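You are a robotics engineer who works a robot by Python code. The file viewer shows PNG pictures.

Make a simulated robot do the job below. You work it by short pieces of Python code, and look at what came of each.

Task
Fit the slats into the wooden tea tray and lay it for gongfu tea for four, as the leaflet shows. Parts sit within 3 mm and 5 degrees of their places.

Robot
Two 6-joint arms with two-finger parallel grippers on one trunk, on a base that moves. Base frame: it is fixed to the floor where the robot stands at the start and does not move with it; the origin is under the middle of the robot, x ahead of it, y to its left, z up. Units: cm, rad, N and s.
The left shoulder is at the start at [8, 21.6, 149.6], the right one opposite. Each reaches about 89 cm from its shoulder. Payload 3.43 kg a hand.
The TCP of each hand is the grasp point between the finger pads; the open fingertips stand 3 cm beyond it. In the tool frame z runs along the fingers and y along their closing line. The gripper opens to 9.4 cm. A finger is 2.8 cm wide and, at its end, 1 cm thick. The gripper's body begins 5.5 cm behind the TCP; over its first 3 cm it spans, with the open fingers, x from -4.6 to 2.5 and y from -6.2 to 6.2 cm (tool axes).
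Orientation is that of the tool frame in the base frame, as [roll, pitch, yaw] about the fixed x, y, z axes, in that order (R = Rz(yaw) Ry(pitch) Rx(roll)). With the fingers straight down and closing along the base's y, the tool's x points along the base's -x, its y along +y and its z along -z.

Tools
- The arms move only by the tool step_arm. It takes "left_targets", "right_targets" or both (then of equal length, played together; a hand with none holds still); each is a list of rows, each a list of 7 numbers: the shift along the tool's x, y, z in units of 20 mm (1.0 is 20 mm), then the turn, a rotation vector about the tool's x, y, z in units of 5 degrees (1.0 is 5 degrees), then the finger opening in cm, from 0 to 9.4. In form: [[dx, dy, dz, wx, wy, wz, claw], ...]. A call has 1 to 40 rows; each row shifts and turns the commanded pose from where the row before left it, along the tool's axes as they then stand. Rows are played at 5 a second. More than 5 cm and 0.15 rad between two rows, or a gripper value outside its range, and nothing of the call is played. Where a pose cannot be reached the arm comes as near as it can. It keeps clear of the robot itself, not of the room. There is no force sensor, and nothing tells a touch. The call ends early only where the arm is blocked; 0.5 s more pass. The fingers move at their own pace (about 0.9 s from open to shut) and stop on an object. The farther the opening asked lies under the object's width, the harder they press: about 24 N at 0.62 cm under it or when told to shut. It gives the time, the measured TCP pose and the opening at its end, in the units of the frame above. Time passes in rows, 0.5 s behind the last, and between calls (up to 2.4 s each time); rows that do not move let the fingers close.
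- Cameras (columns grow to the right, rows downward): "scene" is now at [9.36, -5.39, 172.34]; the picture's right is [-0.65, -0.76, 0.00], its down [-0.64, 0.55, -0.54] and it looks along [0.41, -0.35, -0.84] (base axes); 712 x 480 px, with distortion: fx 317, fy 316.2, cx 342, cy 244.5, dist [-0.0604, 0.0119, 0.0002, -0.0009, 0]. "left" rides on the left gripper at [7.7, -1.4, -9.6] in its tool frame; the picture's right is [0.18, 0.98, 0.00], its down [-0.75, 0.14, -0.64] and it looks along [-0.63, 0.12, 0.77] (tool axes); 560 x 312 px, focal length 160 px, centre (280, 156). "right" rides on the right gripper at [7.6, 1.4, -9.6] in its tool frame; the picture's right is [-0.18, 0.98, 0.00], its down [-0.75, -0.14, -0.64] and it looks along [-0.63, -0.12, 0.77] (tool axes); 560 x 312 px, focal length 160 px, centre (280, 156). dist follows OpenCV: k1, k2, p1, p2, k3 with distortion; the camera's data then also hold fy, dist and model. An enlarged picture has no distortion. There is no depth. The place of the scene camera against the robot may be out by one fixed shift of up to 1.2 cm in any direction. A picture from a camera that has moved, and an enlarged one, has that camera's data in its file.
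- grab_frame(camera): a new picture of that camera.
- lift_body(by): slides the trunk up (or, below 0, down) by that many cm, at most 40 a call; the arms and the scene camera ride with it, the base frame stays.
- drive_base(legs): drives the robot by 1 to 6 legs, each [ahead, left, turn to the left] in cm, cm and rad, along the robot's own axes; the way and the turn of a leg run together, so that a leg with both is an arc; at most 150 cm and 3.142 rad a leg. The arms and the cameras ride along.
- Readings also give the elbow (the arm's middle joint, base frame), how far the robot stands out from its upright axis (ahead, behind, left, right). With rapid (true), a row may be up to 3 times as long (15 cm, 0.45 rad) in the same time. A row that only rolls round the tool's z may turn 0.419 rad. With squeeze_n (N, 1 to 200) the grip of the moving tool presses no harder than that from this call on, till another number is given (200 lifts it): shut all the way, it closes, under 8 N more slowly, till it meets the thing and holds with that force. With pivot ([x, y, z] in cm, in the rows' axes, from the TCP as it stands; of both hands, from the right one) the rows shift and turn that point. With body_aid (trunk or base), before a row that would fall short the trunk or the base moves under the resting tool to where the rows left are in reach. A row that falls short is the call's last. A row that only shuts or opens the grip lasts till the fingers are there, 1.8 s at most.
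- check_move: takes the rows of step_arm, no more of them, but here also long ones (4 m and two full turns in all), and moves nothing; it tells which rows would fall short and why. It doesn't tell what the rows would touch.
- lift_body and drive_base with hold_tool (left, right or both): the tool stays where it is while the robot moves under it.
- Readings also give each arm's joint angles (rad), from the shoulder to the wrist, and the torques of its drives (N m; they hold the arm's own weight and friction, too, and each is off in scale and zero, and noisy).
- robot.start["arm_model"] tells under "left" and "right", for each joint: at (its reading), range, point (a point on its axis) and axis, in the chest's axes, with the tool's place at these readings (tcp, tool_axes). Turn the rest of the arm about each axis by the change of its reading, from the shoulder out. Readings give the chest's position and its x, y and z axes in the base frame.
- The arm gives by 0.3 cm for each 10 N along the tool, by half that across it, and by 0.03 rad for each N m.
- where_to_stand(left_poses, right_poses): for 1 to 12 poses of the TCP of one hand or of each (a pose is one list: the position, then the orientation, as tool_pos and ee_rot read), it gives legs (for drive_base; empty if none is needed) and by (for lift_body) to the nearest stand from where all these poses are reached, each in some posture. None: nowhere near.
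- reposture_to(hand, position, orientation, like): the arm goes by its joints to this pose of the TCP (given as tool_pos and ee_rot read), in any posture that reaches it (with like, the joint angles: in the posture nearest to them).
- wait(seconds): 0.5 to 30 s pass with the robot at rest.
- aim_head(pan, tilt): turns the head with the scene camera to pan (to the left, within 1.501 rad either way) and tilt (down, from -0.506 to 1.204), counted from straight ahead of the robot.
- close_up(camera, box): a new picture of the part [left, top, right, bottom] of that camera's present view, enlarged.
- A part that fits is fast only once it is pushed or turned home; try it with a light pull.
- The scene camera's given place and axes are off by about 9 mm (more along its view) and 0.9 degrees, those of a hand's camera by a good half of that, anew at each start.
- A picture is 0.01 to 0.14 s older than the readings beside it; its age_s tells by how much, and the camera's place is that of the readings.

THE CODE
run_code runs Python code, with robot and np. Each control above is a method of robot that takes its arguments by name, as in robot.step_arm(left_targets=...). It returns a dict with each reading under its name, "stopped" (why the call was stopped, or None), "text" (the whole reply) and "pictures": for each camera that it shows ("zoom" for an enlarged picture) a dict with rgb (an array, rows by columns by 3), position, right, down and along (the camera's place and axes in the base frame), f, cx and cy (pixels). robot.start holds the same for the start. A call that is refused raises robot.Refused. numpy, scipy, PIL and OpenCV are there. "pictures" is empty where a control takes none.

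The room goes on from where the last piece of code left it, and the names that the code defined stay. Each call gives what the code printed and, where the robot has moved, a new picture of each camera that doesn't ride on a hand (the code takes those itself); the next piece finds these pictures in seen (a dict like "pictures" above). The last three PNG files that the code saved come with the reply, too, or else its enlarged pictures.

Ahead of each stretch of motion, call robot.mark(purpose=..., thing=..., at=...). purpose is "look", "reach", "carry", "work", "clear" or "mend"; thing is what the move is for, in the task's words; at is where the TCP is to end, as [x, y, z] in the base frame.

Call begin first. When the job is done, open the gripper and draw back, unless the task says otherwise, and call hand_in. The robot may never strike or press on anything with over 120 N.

Request:
begin()

```text
The code runs in /workdir/runs/start0.
t: 0.0
left_tool_pos: [56.63, -0.83, 110.16]
left_ee_rot: [-3.141, -0.001, 3.141]
left_grip_width: 9.41
left_joint angles: [-0.433, 0.579, 0.0, 1.408, 0.0, -1.986, 0.433]
left_joint torques: [0.04, 13.04, 0.85, 5.03, -0.03, -0.14, 0.1]
left_elbow: [28.77, 12.06, 121.22]
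right_tool_pos: [31.61, -33.62, 100.03]
right_ee_rot: [3.141, 0.0, -3.141]
right_grip_width: 9.4
right_joint angles: [0.473, -0.234, 0.0, 2.142, 0.0, -1.909, -0.473]
right_joint torques: [1.11, 4.07, 0.14, 7.56, -0.26, -0.1, 0.1]
right_elbow: [3.8, -19.23, 113.11]
trunk travel left (down, up): [-82.7, 1.3]
robot x, y, heading: [0.41, -0.35, -0.0]
stands out: [61.7, 33.2, 30.8, 39.8]
chest position: [-0.07, -0.08, 149.6]
chest axes: [[1.0, 0.0, -0.0002], [0.0, 1.0, 0.0001], [0.0002, -0.0001, 1.0]]
head pan, tilt: [-0.705, 1.0]
at 0 s; pictures: scene
```

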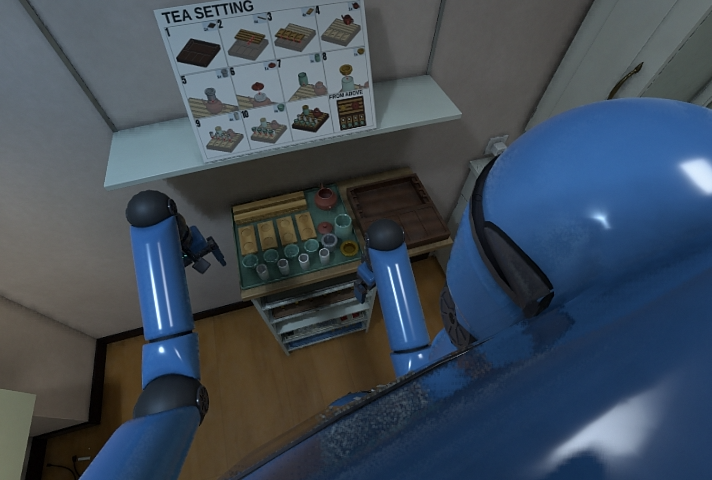

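```python
import numpy as np, cv2, os
from PIL import Image
print(robot.start.keys())
print({k:v for k,v in robot.start.items() if k not in('pictures','text')})
def save(p,name):
    Image.fromarray(p['rgb']).save(name)
r=robot.close_up(camera='scene',box=[150,0,390,165])
print(r['text']); print({k:v for k,v in r['pictures']['zoom'].items() if k!='rgb'}, r['pictures']['zoom']['rgb'].shape)
save(r['pictures']['zoom'],'a.png')
r=robot.close_up(camera='scene',box=[220,160,460,310])
save(r['pictures']['zoom'],'b.png')
```

```text
dict_keys(['stopped', 'text', 't', 'left_tool_pos', 'left_ee_rot', 'left_grip_width', 'left_joint angles', 'left_joint torques', 'left_elbow', 'right_tool_pos', 'right_ee_rot', 'right_grip_width', 'right_joint angles', 'right_joint torques', 'right_elbow', 'trunk travel left (down, up)', 'robot x, y, heading', 'stands out', 'chest position', 'chest axes', 'head pan, tilt', 'pictures', 'arm_model'])
{'stopped': None, 't': 0.0, 'left_tool_pos': [56.63, -0.83, 110.16], 'left_ee_rot': [-3.141, -0.001, 3.141], 'left_grip_width': 9.41, 'left_joint angles': [-0.433, 0.579, 0.0, 1.408, 0.0, -1.986, 0.433], 'left_joint torques': [0.04, 13.04, 0.85, 5.03, -0.03, -0.14, 0.1], 'left_elbow': [28.77, 12.06, 121.22], 'right_tool_pos': [31.61, -33.62, 100.03], 'right_ee_rot': [3.141, 0.0, -3.141], 'right_grip_width': 9.4, 'right_joint angles': [0.473, -0.234, 0.0, 2.142, 0.0, -1.909, -0.473], 'right_joint torques': [1.11, 4.07, 0.14, 7.56, -0.26, -0.1, 0.1], 'right_elbow': [3.8, -19.23, 113.11], 'trunk travel left (down, up)': [-82.7, 1.3], 'robot x, y, heading': [0.41, -0.35, -0.0], 'stands out': [61.7, 33.2, 30.8, 39.8], 'chest position': [-0.07, -0.08, 149.6], 'chest axes': [[1.0, 0.0, -0.0002], [0.0, 1.0, 0.0001], [0.0002, -0.0001, 1.0]], 'head pan, tilt': [-0.705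, 1.0], 'arm_model': {'left': {'at': [-0.43197, 0.57927, 0.0, 1.40778, 0.0, -1.98688, 0.43197], 'range': [[-1.8675, 1.8675], [-1.15192, 2.16421], [0.0, 0.0], [0.03491, 2.56563], [-2.86234, 2.86234], [-2.00713, 2.00713], [-3.00197, 3.00197]], 'point': [[7.97, 21.57, 10.21], [7.97, 21.57, 0.02], [13.38, 19.08, -9.08], [28.81, 11.97, -28.28], [38.61, 7.45, -27.56], [56.54, -0.82, -18.82], [56.54, -0.82, -25.82]], 'axis': [[-0.0002, 0.0001, 1.0], [-0.4187, -0.9081, 0.0], [0.0, 0.0, 0.0], [-0.4187, -0.9081, 0.0], [-0.8306, 0.3829, -0.4044], [-0.4187, -0.9081, 0.0], [-0.0002, 0.0001, 1.0]], 'slides': [False, False, False, False, False, False, False], 'tcp': [56.55, -0.82, -39.32], 'tool_axes': [[-1.0, 0.0, -0.0002], [0.0, 1.0, -0.0001], [0.0002, -0.0001, -1.0]]}, 'right': {'at': [0.47298, -0.23318, 0.0, 2.14222, 0.0, -1.90922, -0.47281], 'range': [[-1.8675, 1.8675], [-1.15192, 2.16421], [0.0, 0.0], [0.03491, 2.56563], [-2.86234, 2.86234], [-2.00713, 2.00713], [-3.00197, 3.00197]], 'point': [[7.97, -21.55, 10.21], [7.97, -21.55, 0.02], [5.74, -20.41, -10.56], [3.73, -19.38, -36.1], [13.36, -24.31, -36.21], [31.49, -33.58, -29.04], [31.49, -33.59, -36.04]], 'axis': [[0.0002, -0.0001, -1.0], [-0.4555, -0.8903, 0.0], [0.0, 0.0, 0.0], [-0.4555, -0.8903, 0.0], [0.8397, -0.4296, 0.3321], [-0.4555, -0.8902, 0.0], [0.0002, -0.0001, -1.0]], 'slides': [False, False, False, False, False, False, False], 'tcp': [31.49, -33.59, -49.54], 'tool_axes': [[-1.0, 0.0, -0.0002], [0.0, 1.0, -0.0001], [0.0002, -0.0001, -1.0]]}}}
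2.70 times; it has an f, cx and cy of its own
{'position': array([  9.36,  -5.39, 172.34]), 'right': array([-6.478e-01, -7.618e-01,  1.000e-04]), 'down': array([-0.6412,  0.5452, -0.54  ]), 'along': array([ 0.4113, -0.3498, -0.8417]), 'f': 856.7, 'cx': 561.0, 'cy': 697.5, 'age_s': 0.034} (481, 712, 3)
at 0 s; pictures: a.png, b.png
```

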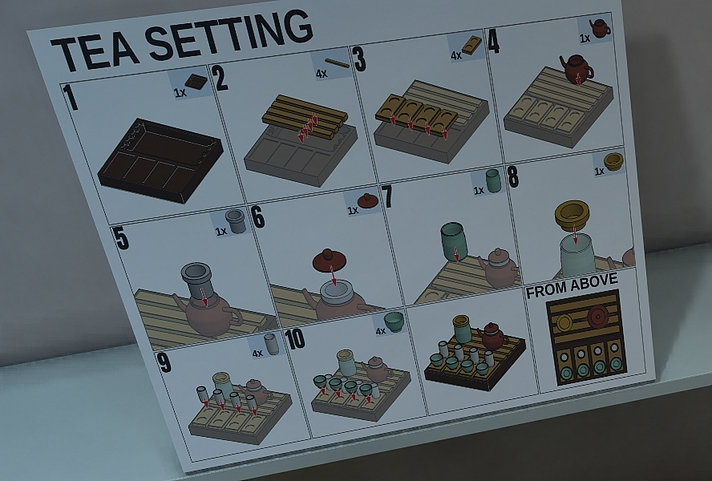

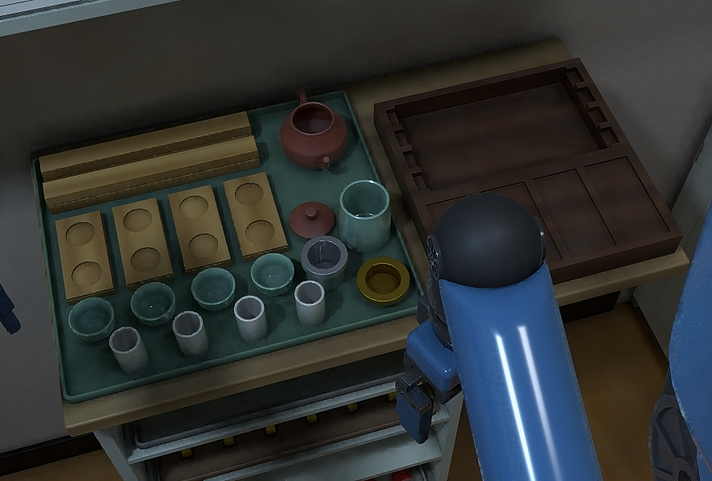

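```python
def zoom(box,name,cam='scene',up=1):
    r=robot.close_up(camera=cam,box=box)
    p=r['pictures']['zoom']
    im=Image.fromarray(p['rgb'])
    if up!=1: im=im.resize((int(im.width*up),int(im.height*up)),Image.LANCZOS)
    im.save(name)
    return p
p=zoom([160,10,280,90],'a.png',up=2)
p=zoom([262,0,382,80],'b.png',up=2)
p=zoom([270,80,390,160],'c.png',up=2)
```

```text
at 0 s; pictures: a.png, b.png, c.png
```

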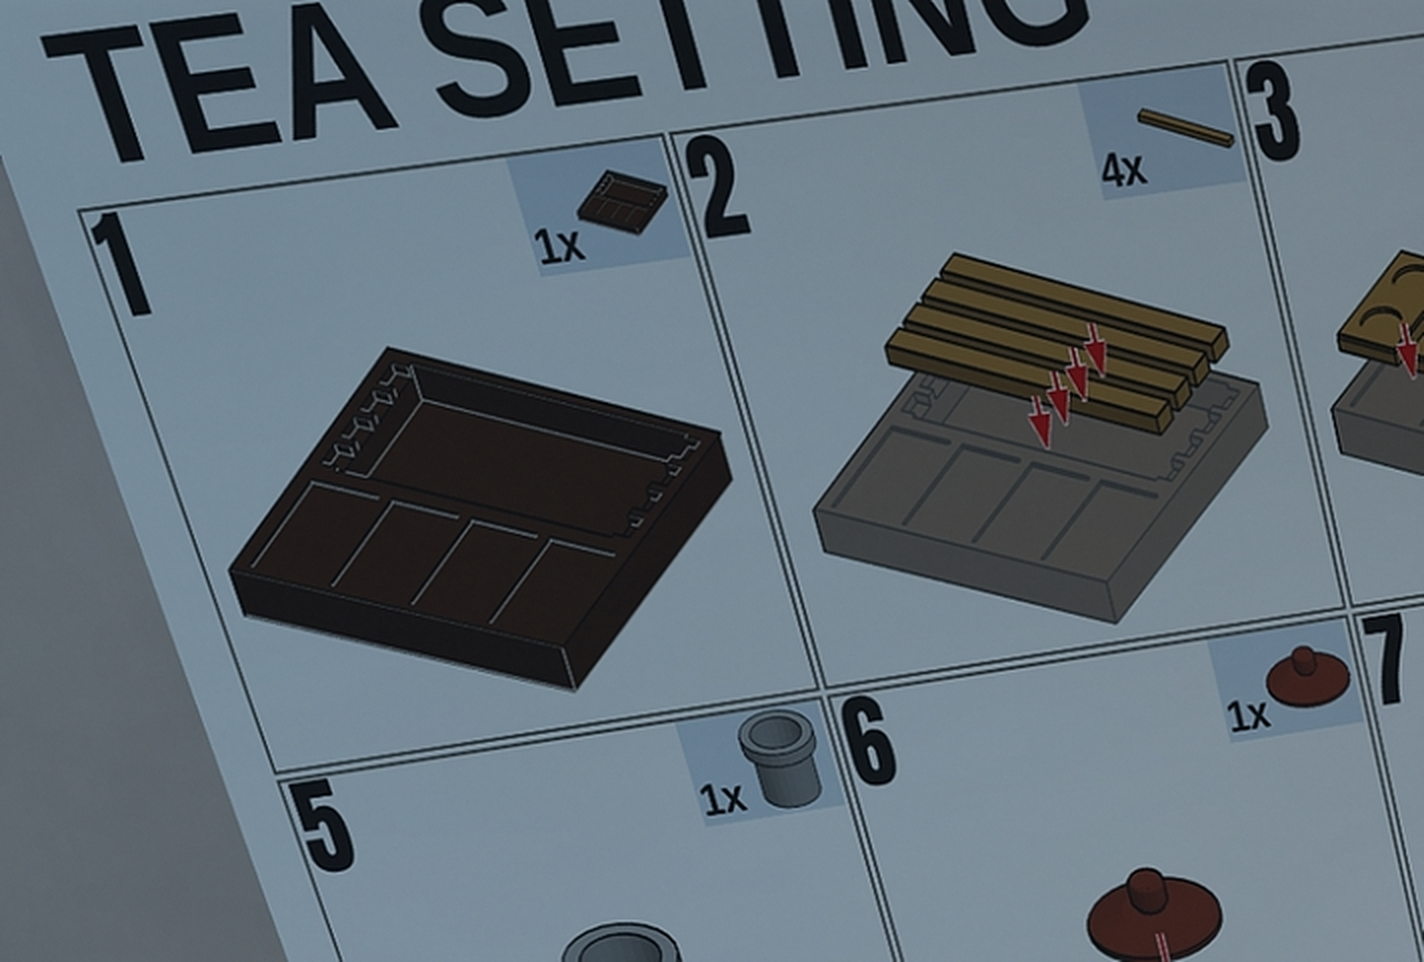

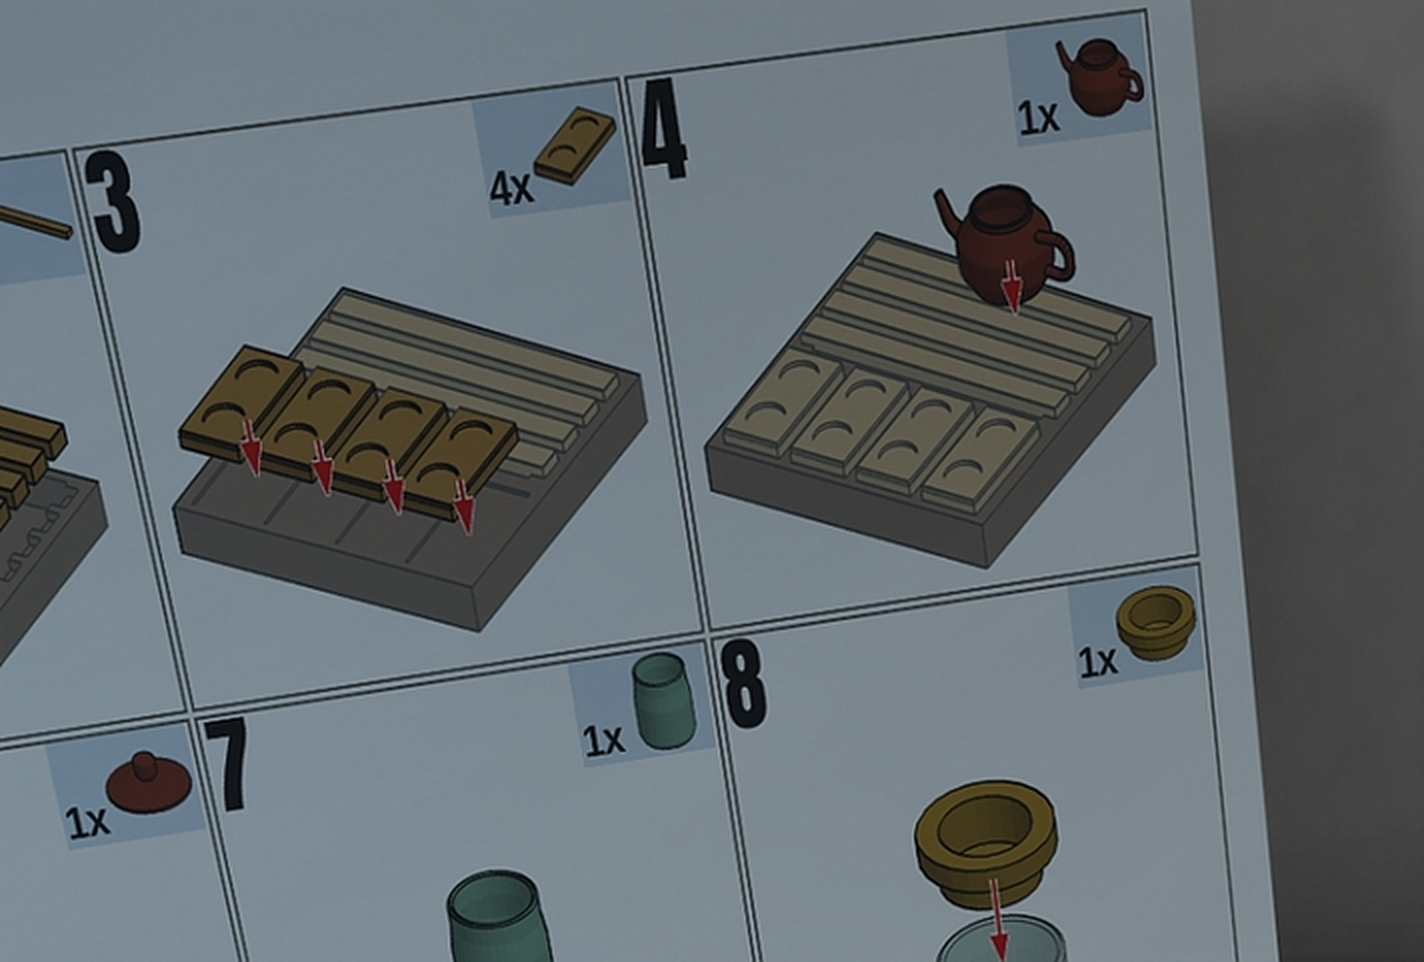

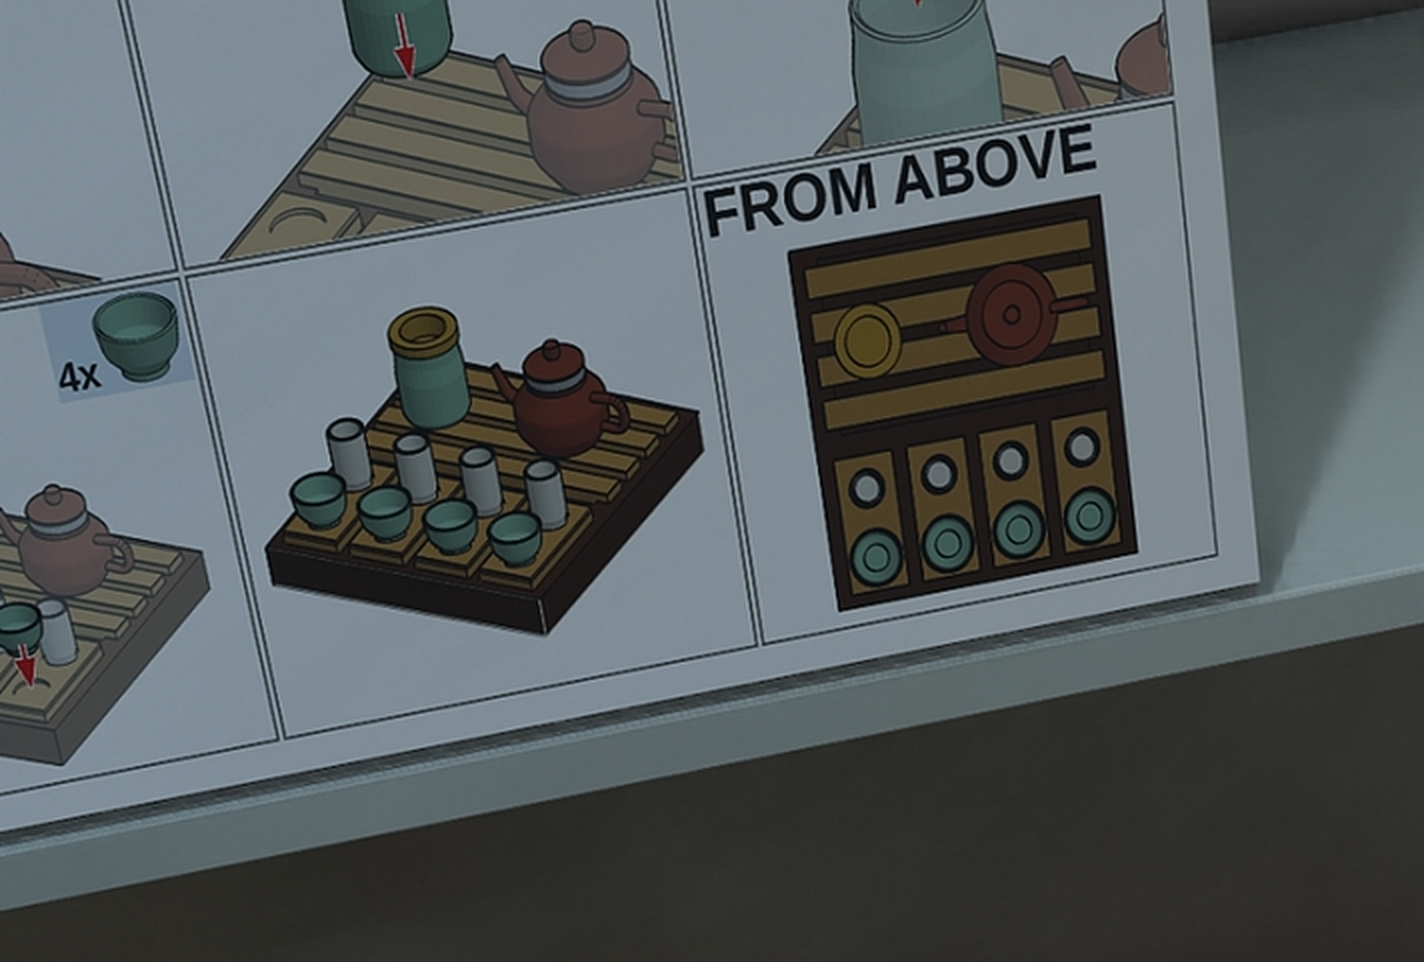

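```python
p=zoom([180,80,300,165],'a.png',up=2)
p=zoom([225,180,345,260],'b.png',up=2)
p=zoom([335,165,455,255],'c.png',up=2)
```

```text
at 0 s; pictures: a.png, b.png, c.png
```

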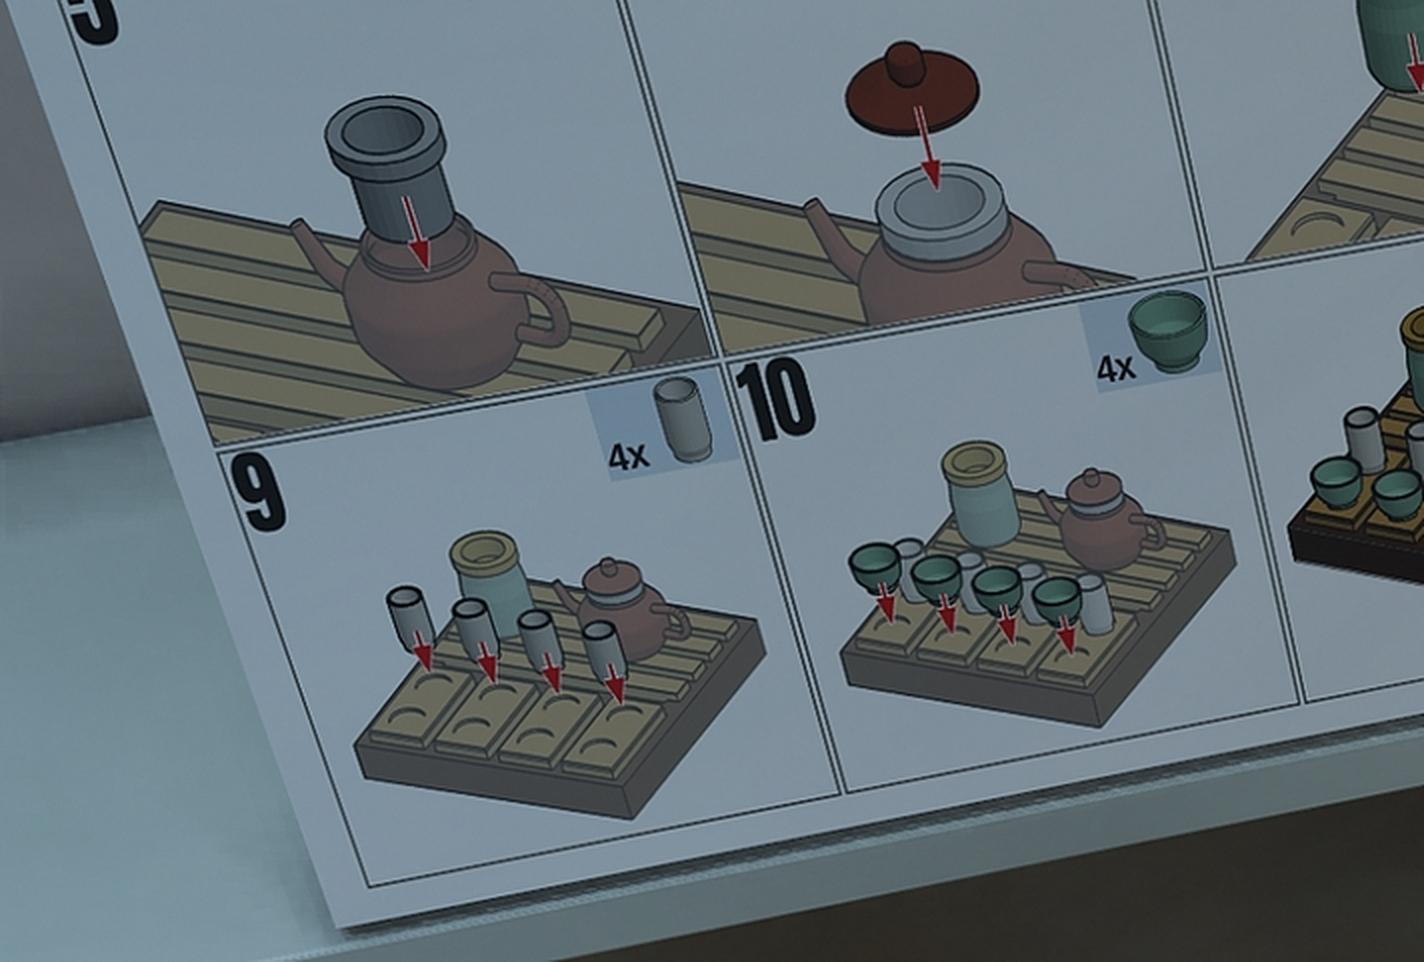

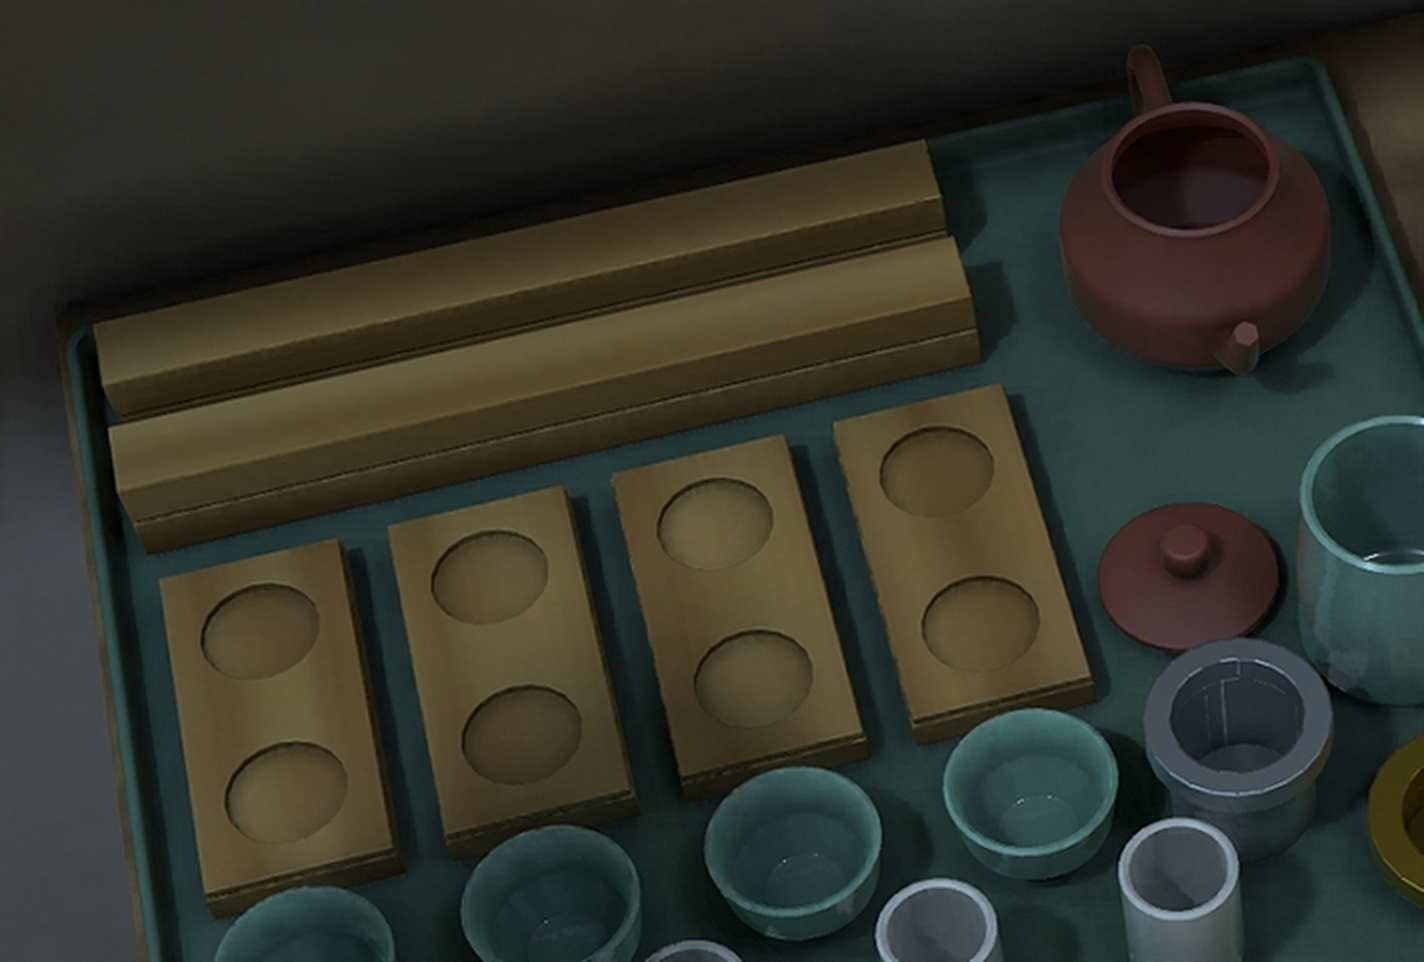

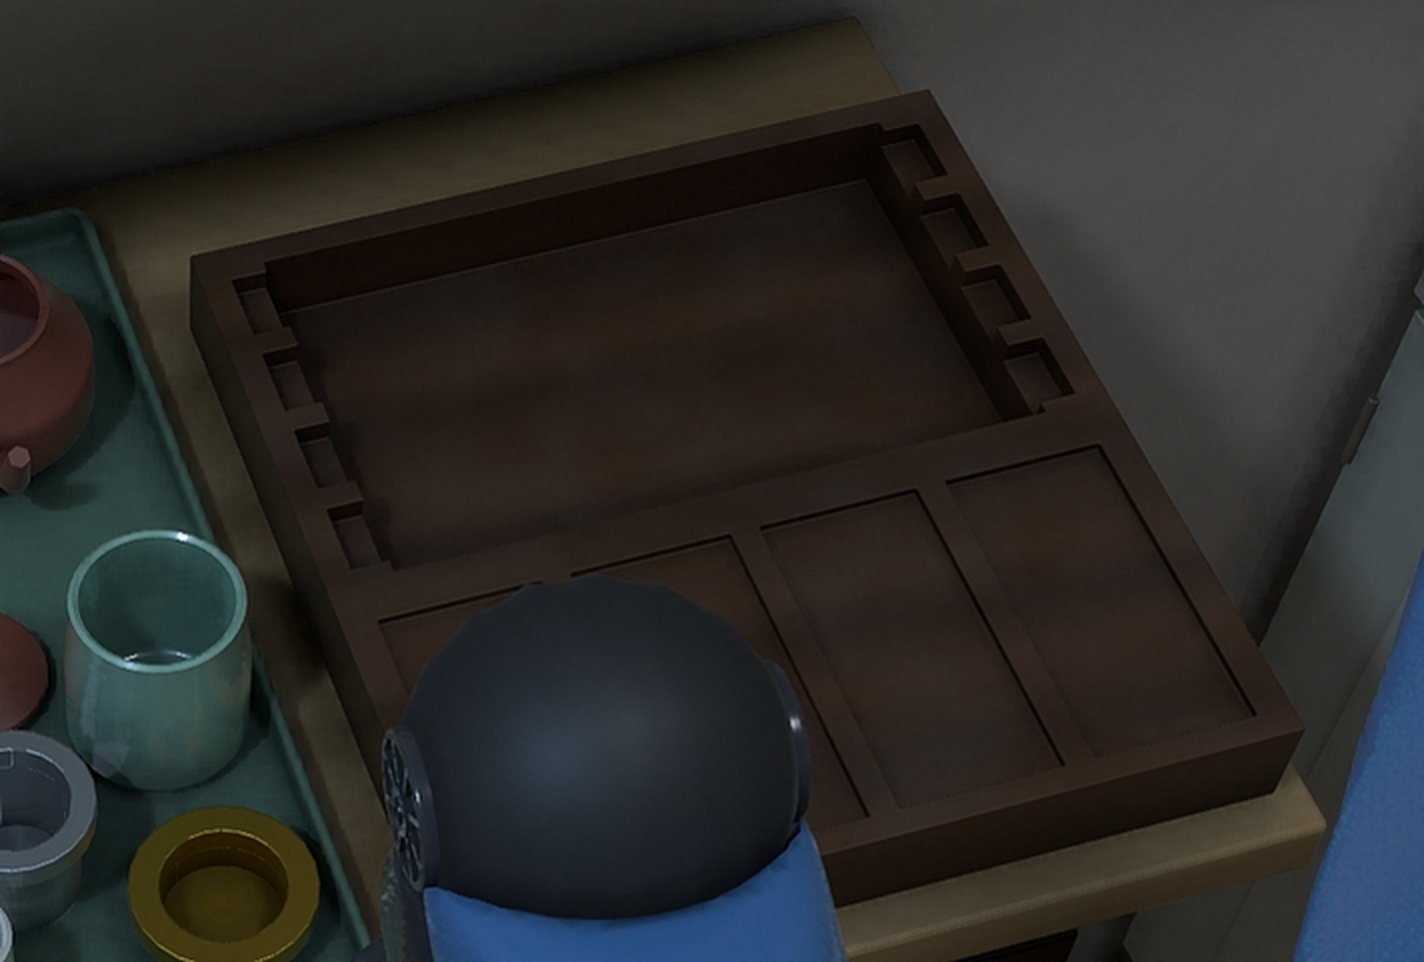

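```python
S0=robot.grab_frame(camera='scene')['pictures']['scene']
print({k:v for k,v in S0.items() if k!='rgb'})
L0=robot.grab_frame(camera='left')['pictures']['left']
R0=robot.grab_frame(camera='right')['pictures']['right']
print({k:v for k,v in L0.items() if k!='rgb'})
print({k:v for k,v in R0.items() if k!='rgb'})
def sv(p,name,up=2,gain=1.0):
    a=p['rgb']
    if gain!=1: a=(255*(a/255.)**(1/gain)).astype(np.uint8)
    im=Image.fromarray(a)
    if up!=1: im=im.resize((int(im.width*up),int(im.height*up)),Image.LANCZOS)
    im.save(name)
sv(L0,'a.png');sv(R0,'b.png');sv(S0,'c.png',2,1.3)
```

```text
{'position': array([  9.36,  -5.39, 172.34]), 'right': array([-6.478e-01, -7.618e-01,  1.000e-04]), 'down': array([-0.6412,  0.5452, -0.54  ]), 'along': array([ 0.4113, -0.3498, -0.8417]), 'f': 317.0, 'cx': 342.0, 'cy': 244.5, 'fy': 316.2, 'dist': array([-0.0604,  0.0119,  0.0002, -0.0009,  0.    ]), 'model': 'radial', 'age_s': 0.034}
{'position': array([ 48.95,  -2.32, 119.79]), 'right': array([-1.844e-01,  9.828e-01, -8.000e-04]), 'down': array([0.7536, 0.1419, 0.6419]), 'along': array([ 0.6309,  0.1178, -0.7668]), 'f': 160.5, 'cx': 280.0, 'cy': 156.0, 'age_s': 0.052}
{'position': array([ 23.81, -32.15, 109.71]), 'right': array([ 1.837e-01,  9.830e-01, -7.000e-04]), 'down': array([ 0.7534, -0.1404,  0.6423]), 'along': array([ 0.6314, -0.1186, -0.7664]), 'f': 160.5, 'cx': 280.0, 'cy': 156.0, 'age_s': 0.042}
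at 0 s; pictures: a.png, b.png, c.png
```

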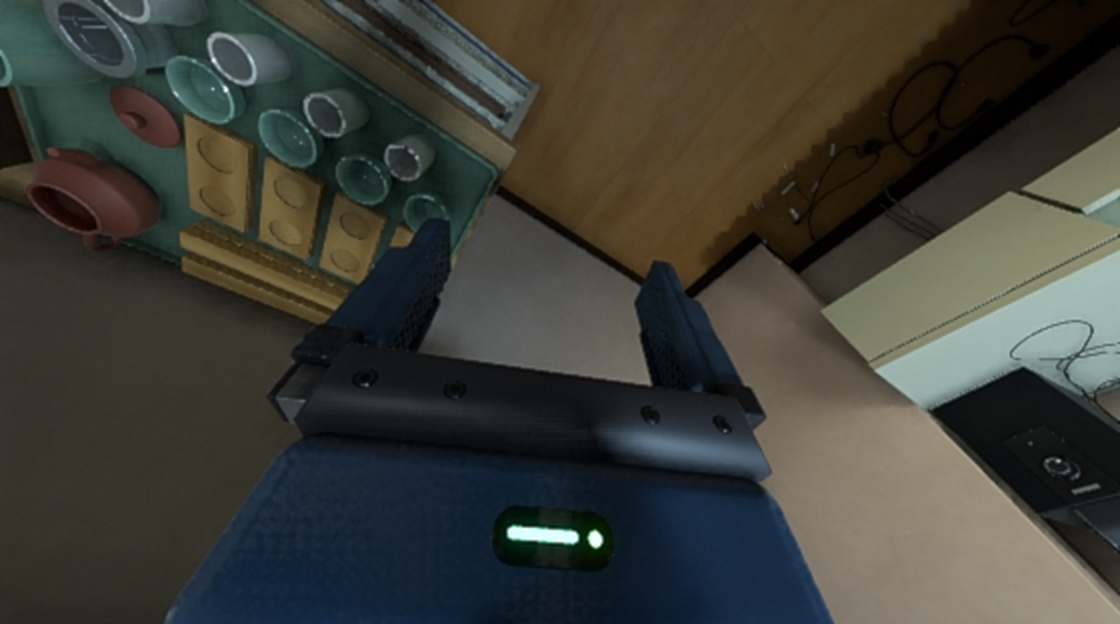

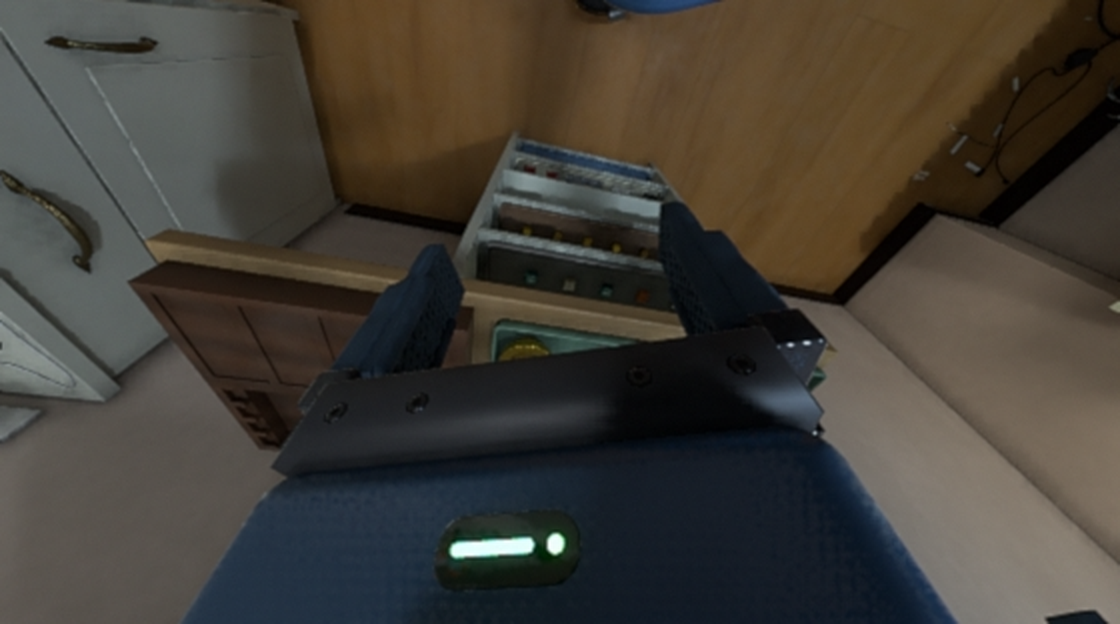

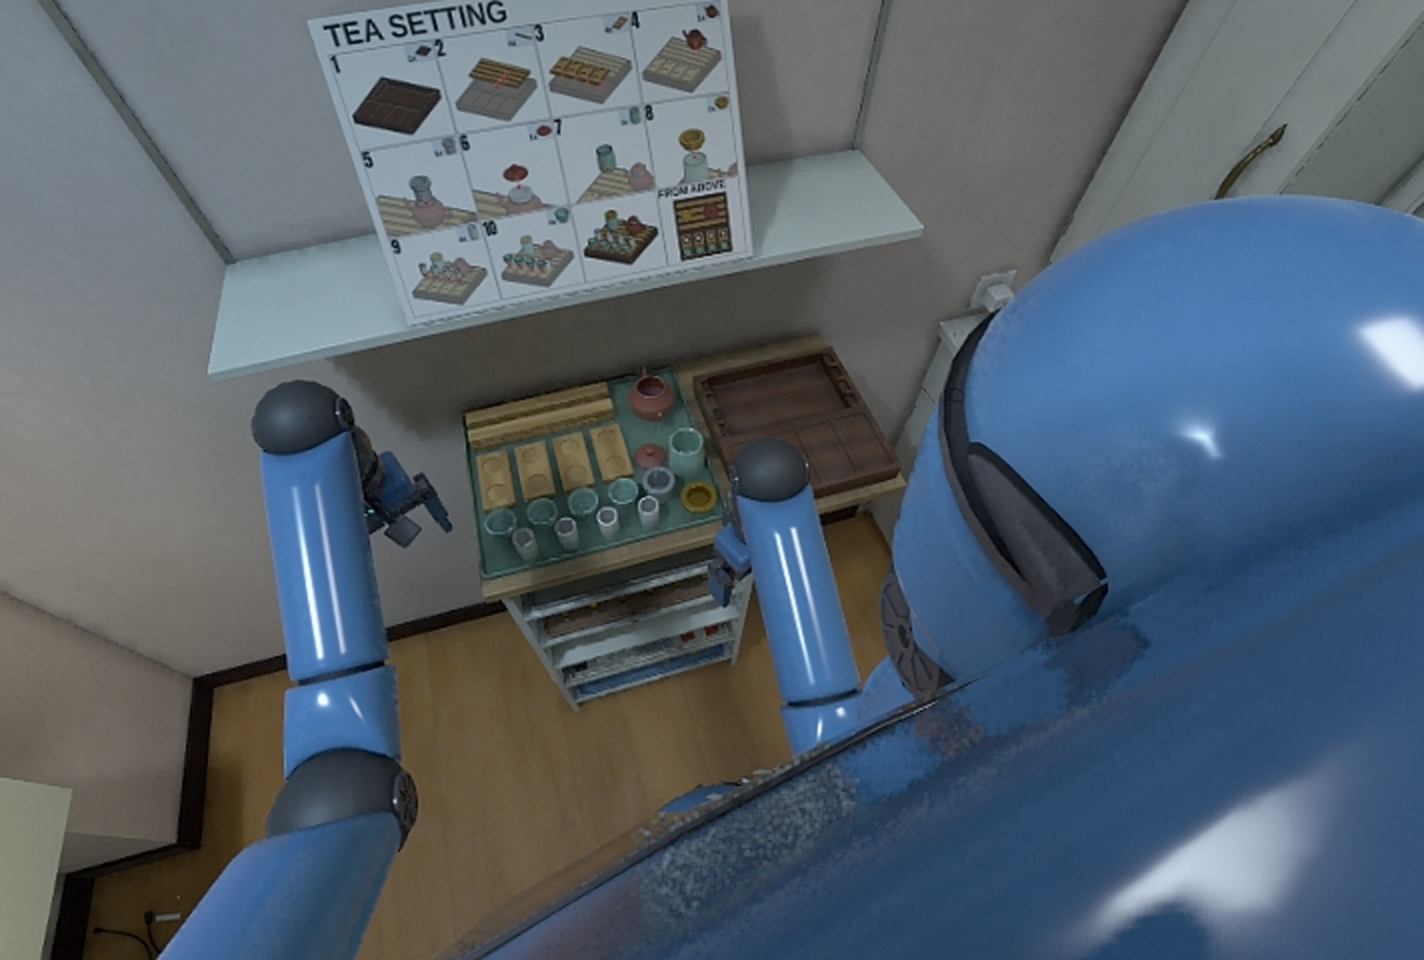

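```python
def Z(cam,box,name=None,up=2,gain=1.3):
    p=robot.close_up(camera=cam,box=box)['pictures']['zoom']
    if name: sv(p,name,up,gain)
    return p
ZL1=Z('left',[60,0,260,150],'a.png')
ZS1=Z('scene',[225,180,375,300],'b.png')
ZR1=Z('right',[50,100,250,240],'c.png')
for p in (ZL1,ZS1,ZR1): print(p['rgb'].shape,p['f'],p['cx'],p['cy'])
```

```text
(312, 560, 3) 333.9 529.6 324.5
(481, 712, 3) 1255.8 524.2 258.7
(312, 560, 3) 357.8 569.7 124.8
at 0 s; pictures: a.png, b.png, c.png
```

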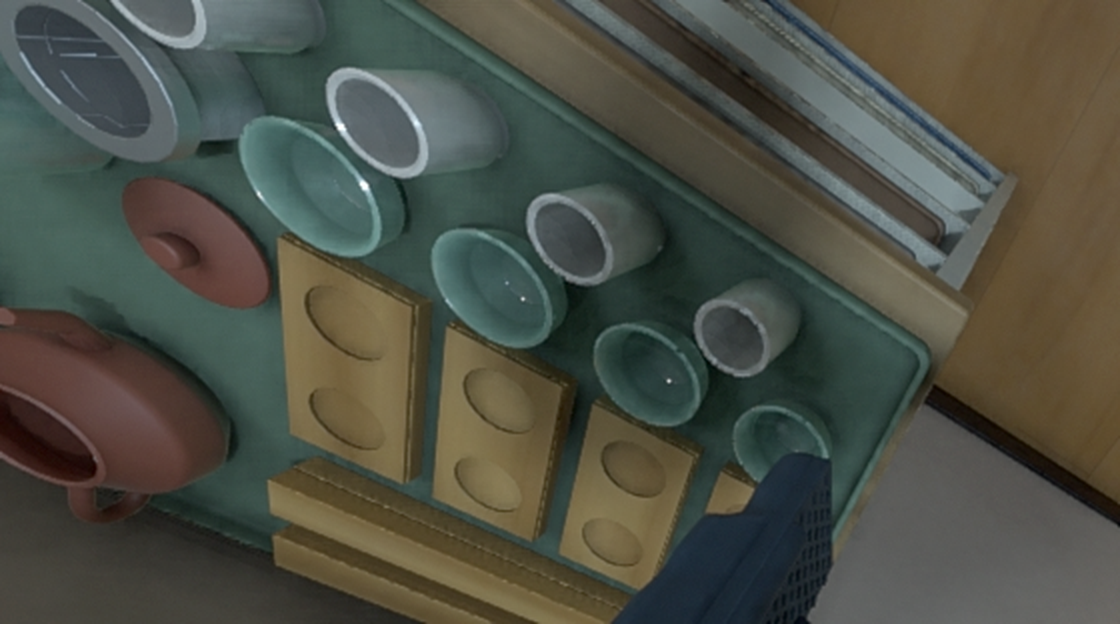

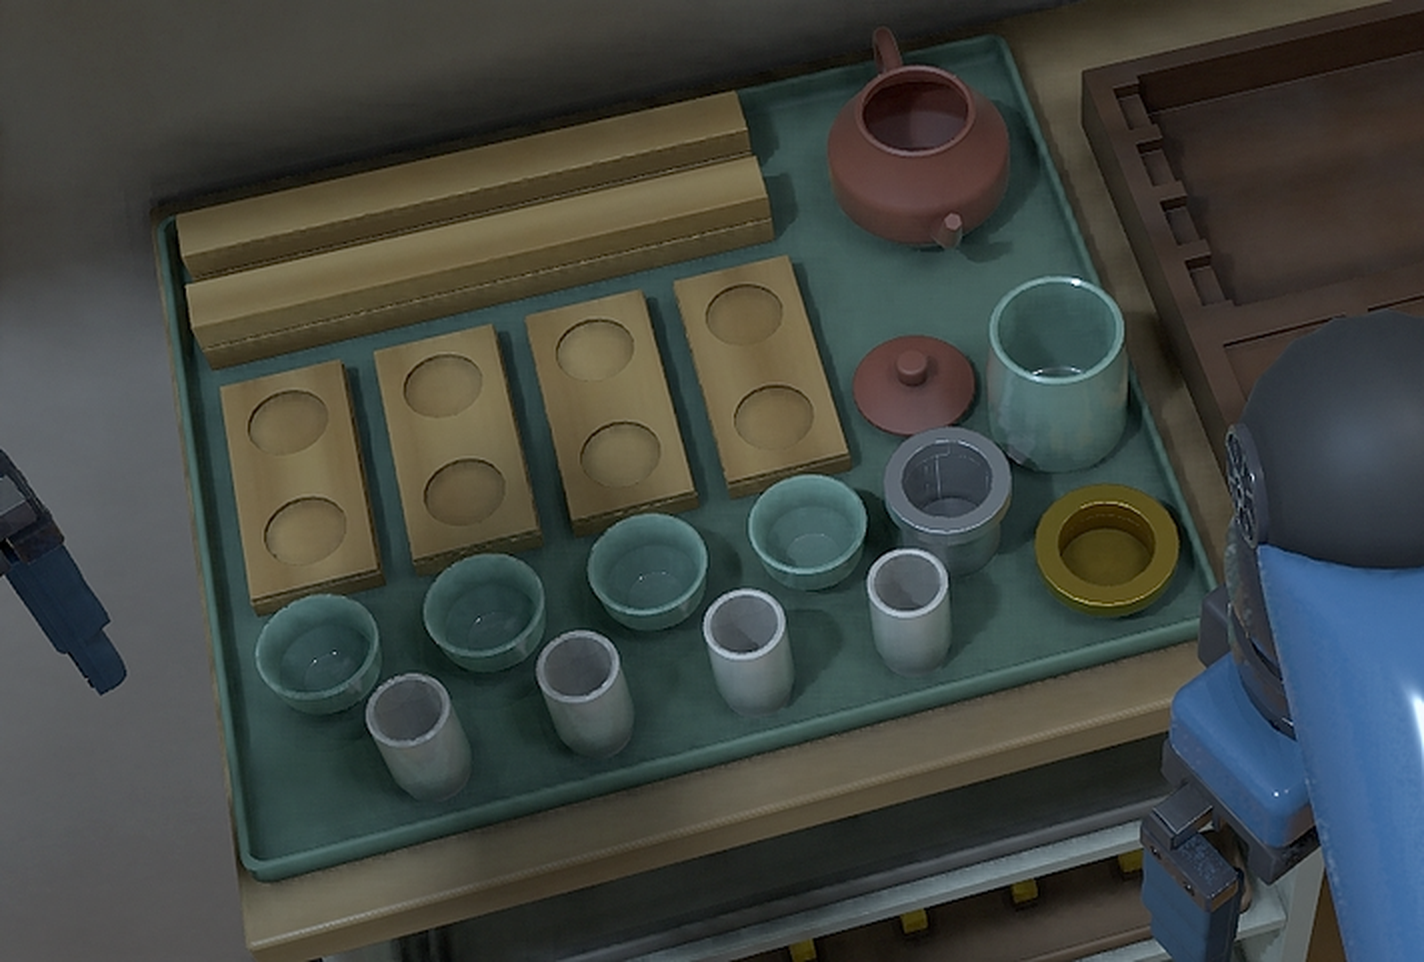

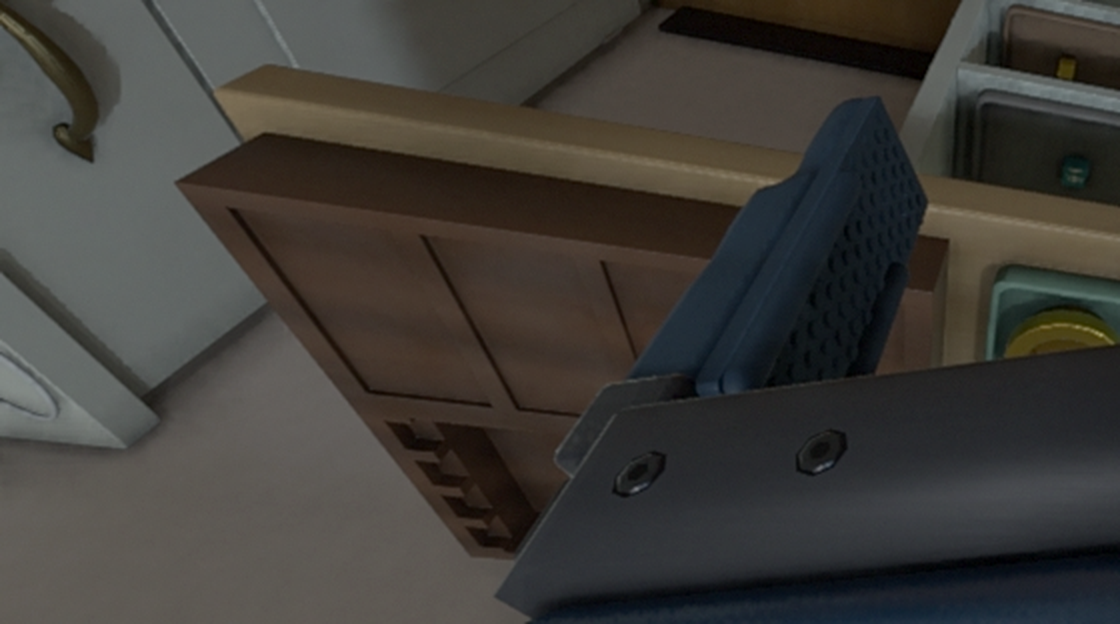

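```python
from scipy.spatial.transform import Rotation as Rot
from scipy.optimize import least_squares
np.set_printoptions(precision=3,suppress=True,linewidth=160)
def ray(p,u,v,up=1):
    u=(u+0.5)/up-0.5; v=(v+0.5)/up-0.5
    if 'dist' in p:
        K=np.array([[p['f'],0,p['cx']],[0,p['fy'],p['cy']],[0,0,1.]])
        x,y=cv2.undistortPoints(np.array([[[u,v]]],float),K,np.array(p['dist']))[0,0]
    else: x,y=(u-p['cx'])/p['f'],(v-p['cy'])/p['f']
    d=x*p['right']+y*p['down']+p['along']
    return np.array(p['position'],float),d/np.linalg.norm(d)
def onz(p,u,v,z,up=1):
    o,d=ray(p,u,v,up); return o+d*(z-o[2])/d[2]
def tri(*rs):
    A=np.zeros((3,3));b=np.zeros(3)
    for o,d in rs:
        M=np.eye(3)-np.outer(d,d);A+=M;b+=M@o
    X=np.linalg.solve(A,b)
    return X,[round(float(np.linalg.norm(np.cross(X-o,d))),2) for o,d in rs]
def proj(p,X,up=1):
    X=np.atleast_2d(X)-p['position']
    z=X@p['along'];x=X@p['right']/z;y=X@p['down']/z
    if 'dist' in p:
        k1,k2,p1,p2,k3=p['dist'];r2=x*x+y*y;s=1+k1*r2+k2*r2*r2
        x,y=x*s+2*p1*x*y+p2*(r2+2*x*x),y*s+p1*(r2+2*y*y)+2*p2*x*y
    uv=np.stack([p['f']*x+p['cx'],p.get('fy',p['f'])*y+p['cy']],1)
    return (uv+0.5)*up-0.5
pairs={'aroma1':((408,709),(730,337)),'aroma2':((579,665),(569,238)),'aroma3':((745,624),(377,122)),
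'bowl2':((484,603),(649,375)),'bowl3':((647,563),(492,289)),'bowl4':((807,523),(310,186)),'knob':((912,364),(162,250)),
'c4 far right':((790,257),(290,431)),'c4 far left':((675,283),(404,483)),'c4 near right':((849,456),(278,238)),'c3 near right':((696,493),(449,329)),'c3 far right':((644,291),(433,497)),
'table nl':((249,946),(967,313)),'slat near right':((767,198),(269,481))}
for k,(a,b) in pairs.items(): print(k,*tri(ray(ZS1,*a,2),ray(ZL1,*b,2)))
ZS2=Z('scene',[335,165,455,255],'a.png')
for k,(a,b) in {'tray nr top':((1303,729),(176,183)),'tray nr bot':((1274,792),(266,133)),'table nr':((1324,822),(218,92)),'tray fr':((930,90),(473,557)),'pocket4 nr':((1255,713),(229,208)),'pocket4 fr':((1101,445),(368,393))}.items():
    print(k,*tri(ray(ZS2,*a,2),ray(ZR1,*b,2)))
```

```text
aroma1 [ 60.991 -16.421  85.594] [0.25, 0.25]
aroma2 [ 57.882 -22.502  86.267] [0.27, 0.27]
aroma3 [ 54.955 -28.481  86.713] [0.23, 0.23]
bowl2 [ 64.619 -21.858  83.164] [0.23, 0.23]
bowl3 [ 61.301 -27.878  84.183] [0.18, 0.18]
bowl4 [ 58.254 -33.895  84.711] [0.21, 0.21]
knob [ 62.456 -42.758  83.784] [0.1, 0.1]
c4 far right [ 71.76  -42.939  82.413] [0.04, 0.04]
c4 far left [ 74.248 -38.203  82.074] [0.1, 0.1]
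c4 near right [ 61.187 -38.155  82.636] [0.0, 0.0]
c3 near right [ 64.358 -32.221  81.946] [0.02, 0.02]
c3 far right [ 74.947 -36.918  81.958] [0.16, 0.16]
table nl [59.025 -6.17  80.757] [0.64, 0.64]
slat near right [ 73.84  -43.364  84.491] [0.15, 0.15]
tray nr top [ 31.73  -70.95   87.252] [0.58, 0.58]
tray nr bot [ 31.786 -71.339  83.33 ] [0.6, 0.6]
table nr [ 30.024 -72.012  82.907] [0.51, 0.51]
tray fr [ 57.543 -81.05   88.21 ] [1.02, 1.02]
pocket4 nr [ 33.106 -70.302  87.186] [0.59, 0.59]
pocket4 fr [ 43.22  -74.116  87.737] [0.8, 0.8]
at 0 s; pictures: a.png
```

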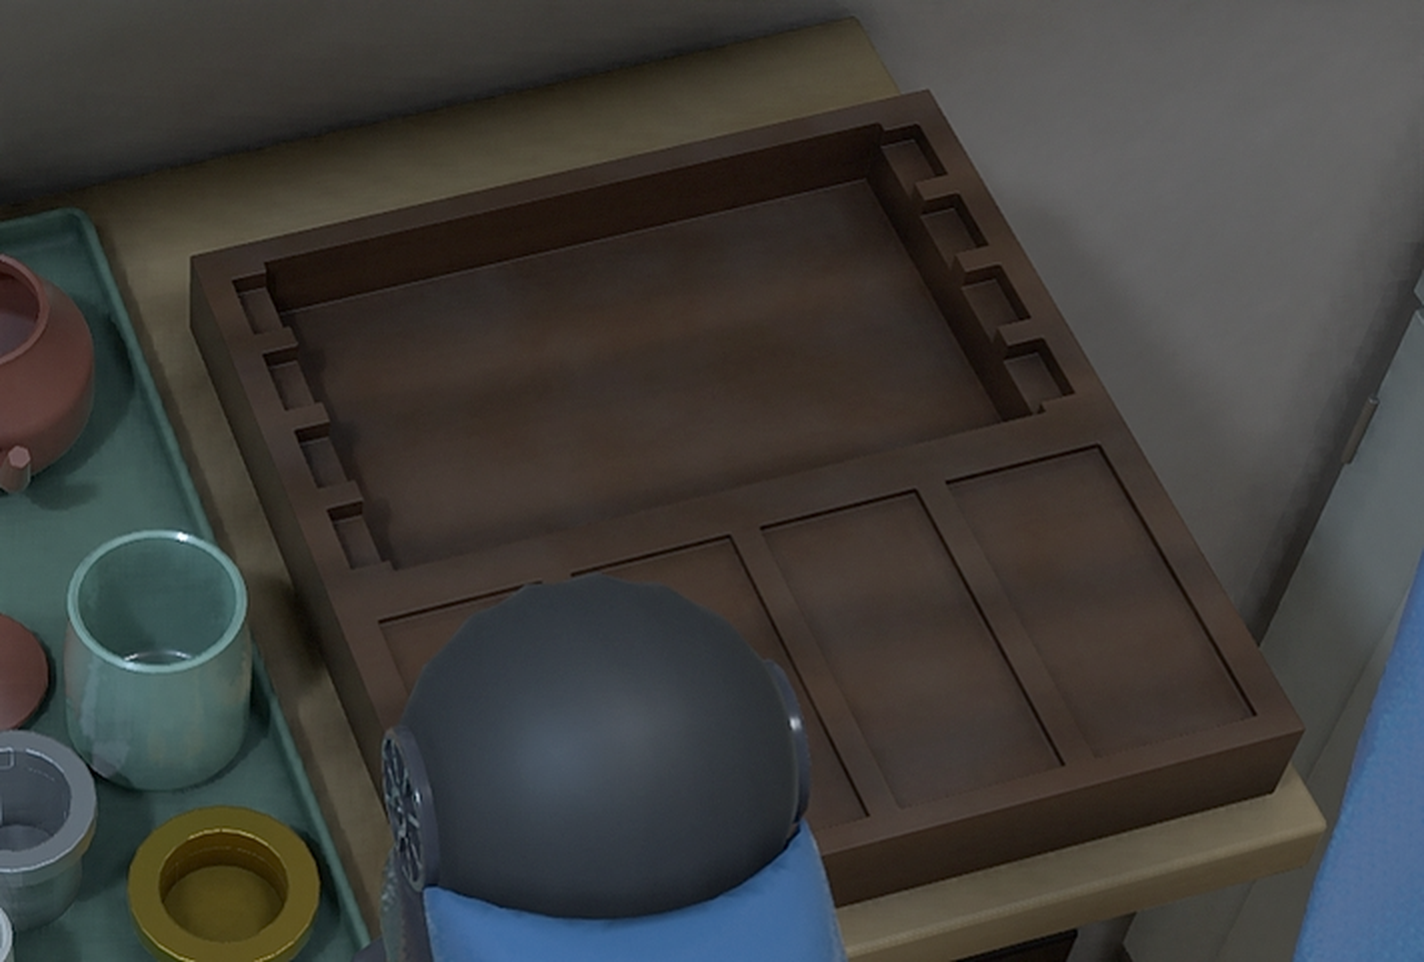

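```python
th=-0.42
def T(X,th=-0.42):
    X=np.array(X,float);c,s=np.cos(th),np.sin(th)
    return np.array([c*X[0]+s*X[1],-s*X[0]+c*X[1],X[2]])
for k,uv in {'wall base L':(215,688),'wall base mid':(500,612),'wall base R':(858,517),'corner':(197,848),'cart fl':(577,712),'cart fr':(736,665)}.items(): print(k,T(onz(S0,*uv,0,2)))
for k,uv in {'wall base':(345,213),'wall base2':(460,232),'cup1':(340,200),'cup2':(300,15),'cart fr':(516,135),'cart fl':(655,165),'wall L':(835,303),'left2':(920,205)}.items(): print('R',k,T(onz(R0,*uv,0,2)))
for z in (120,125,130,135):
    print(z,[T(onz(S0,*uv,z,2)) for uv in [(226,265),(209,372),(860,150),(923,229)]])
for uv in [(249,946),(152,210)]: print(T(onz(ZS1,*uv,81.5,2)))
for uv in [(1324,822),(855,17)]: print(T(onz(ZS2,*uv,81.5,2)))
for uv in [(1303,729),(930,90),(192,257)]: print(T(onz(ZS2,*uv,85.5,2)))
Z('scene',[380,0,560,260],'a.png')
Z('right',[0,0,280,156],'b.png')
```

```text
wall base L [ 90.526 110.832   0.   ]
wall base mid [91.35  30.827  0.   ]
wall base R [ 91.534 -81.853   0.   ]
corner [ 49.904 111.862   0.   ]
cart fl [57.364 14.94   0.   ]
cart fr [ 57.627 -29.622   0.   ]
R wall base [ 97.422 -83.218   0.   ]
R wall base2 [ 95.309 -43.333   0.   ]
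R cup1 [ 92.841 -84.03    0.   ]
R cup2 [ 44.799 -84.607  -0.   ]
R cart fr [ 58.832 -27.926   0.   ]
R cart fl [56.948 16.849  0.   ]
R wall L [ 91.171 116.508   0.   ]
R left2 [ 47.614 111.959   0.   ]
120 [array([ 94.241,  37.965, 120.   ]), array([ 73.927,  37.629, 120.   ]), array([ 95.426, -54.237, 120.   ]), array([ 74.563, -53.828, 120.   ])]
125 [array([ 86.265,  34.233, 125.   ]), array([ 67.891,  33.929, 125.   ]), array([ 87.337, -49.162, 125.   ]), array([ 68.467, -48.792, 125.   ])]
130 [array([ 78.289,  30.501, 130.   ]), array([ 61.855,  30.229, 130.   ]), array([ 79.247, -44.086, 130.   ]), array([ 62.37 , -43.755, 130.   ])]
135 [array([ 70.312,  26.768, 135.   ]), array([ 55.82 ,  26.528, 135.   ]), array([ 71.157, -39.01 , 135.   ]), array([ 56.273, -38.718, 135.   ])]
[56.463 17.793 81.5  ]
[94.788 17.878 81.5  ]
[ 56.991 -54.501  81.5  ]
[ 95.575 -54.333  81.5  ]
[ 58.324 -53.141  85.5  ]
[ 87.615 -53.133  85.5  ]
[ 87.353 -25.188  85.5  ]
at 0 s; pictures: a.png, b.png
```

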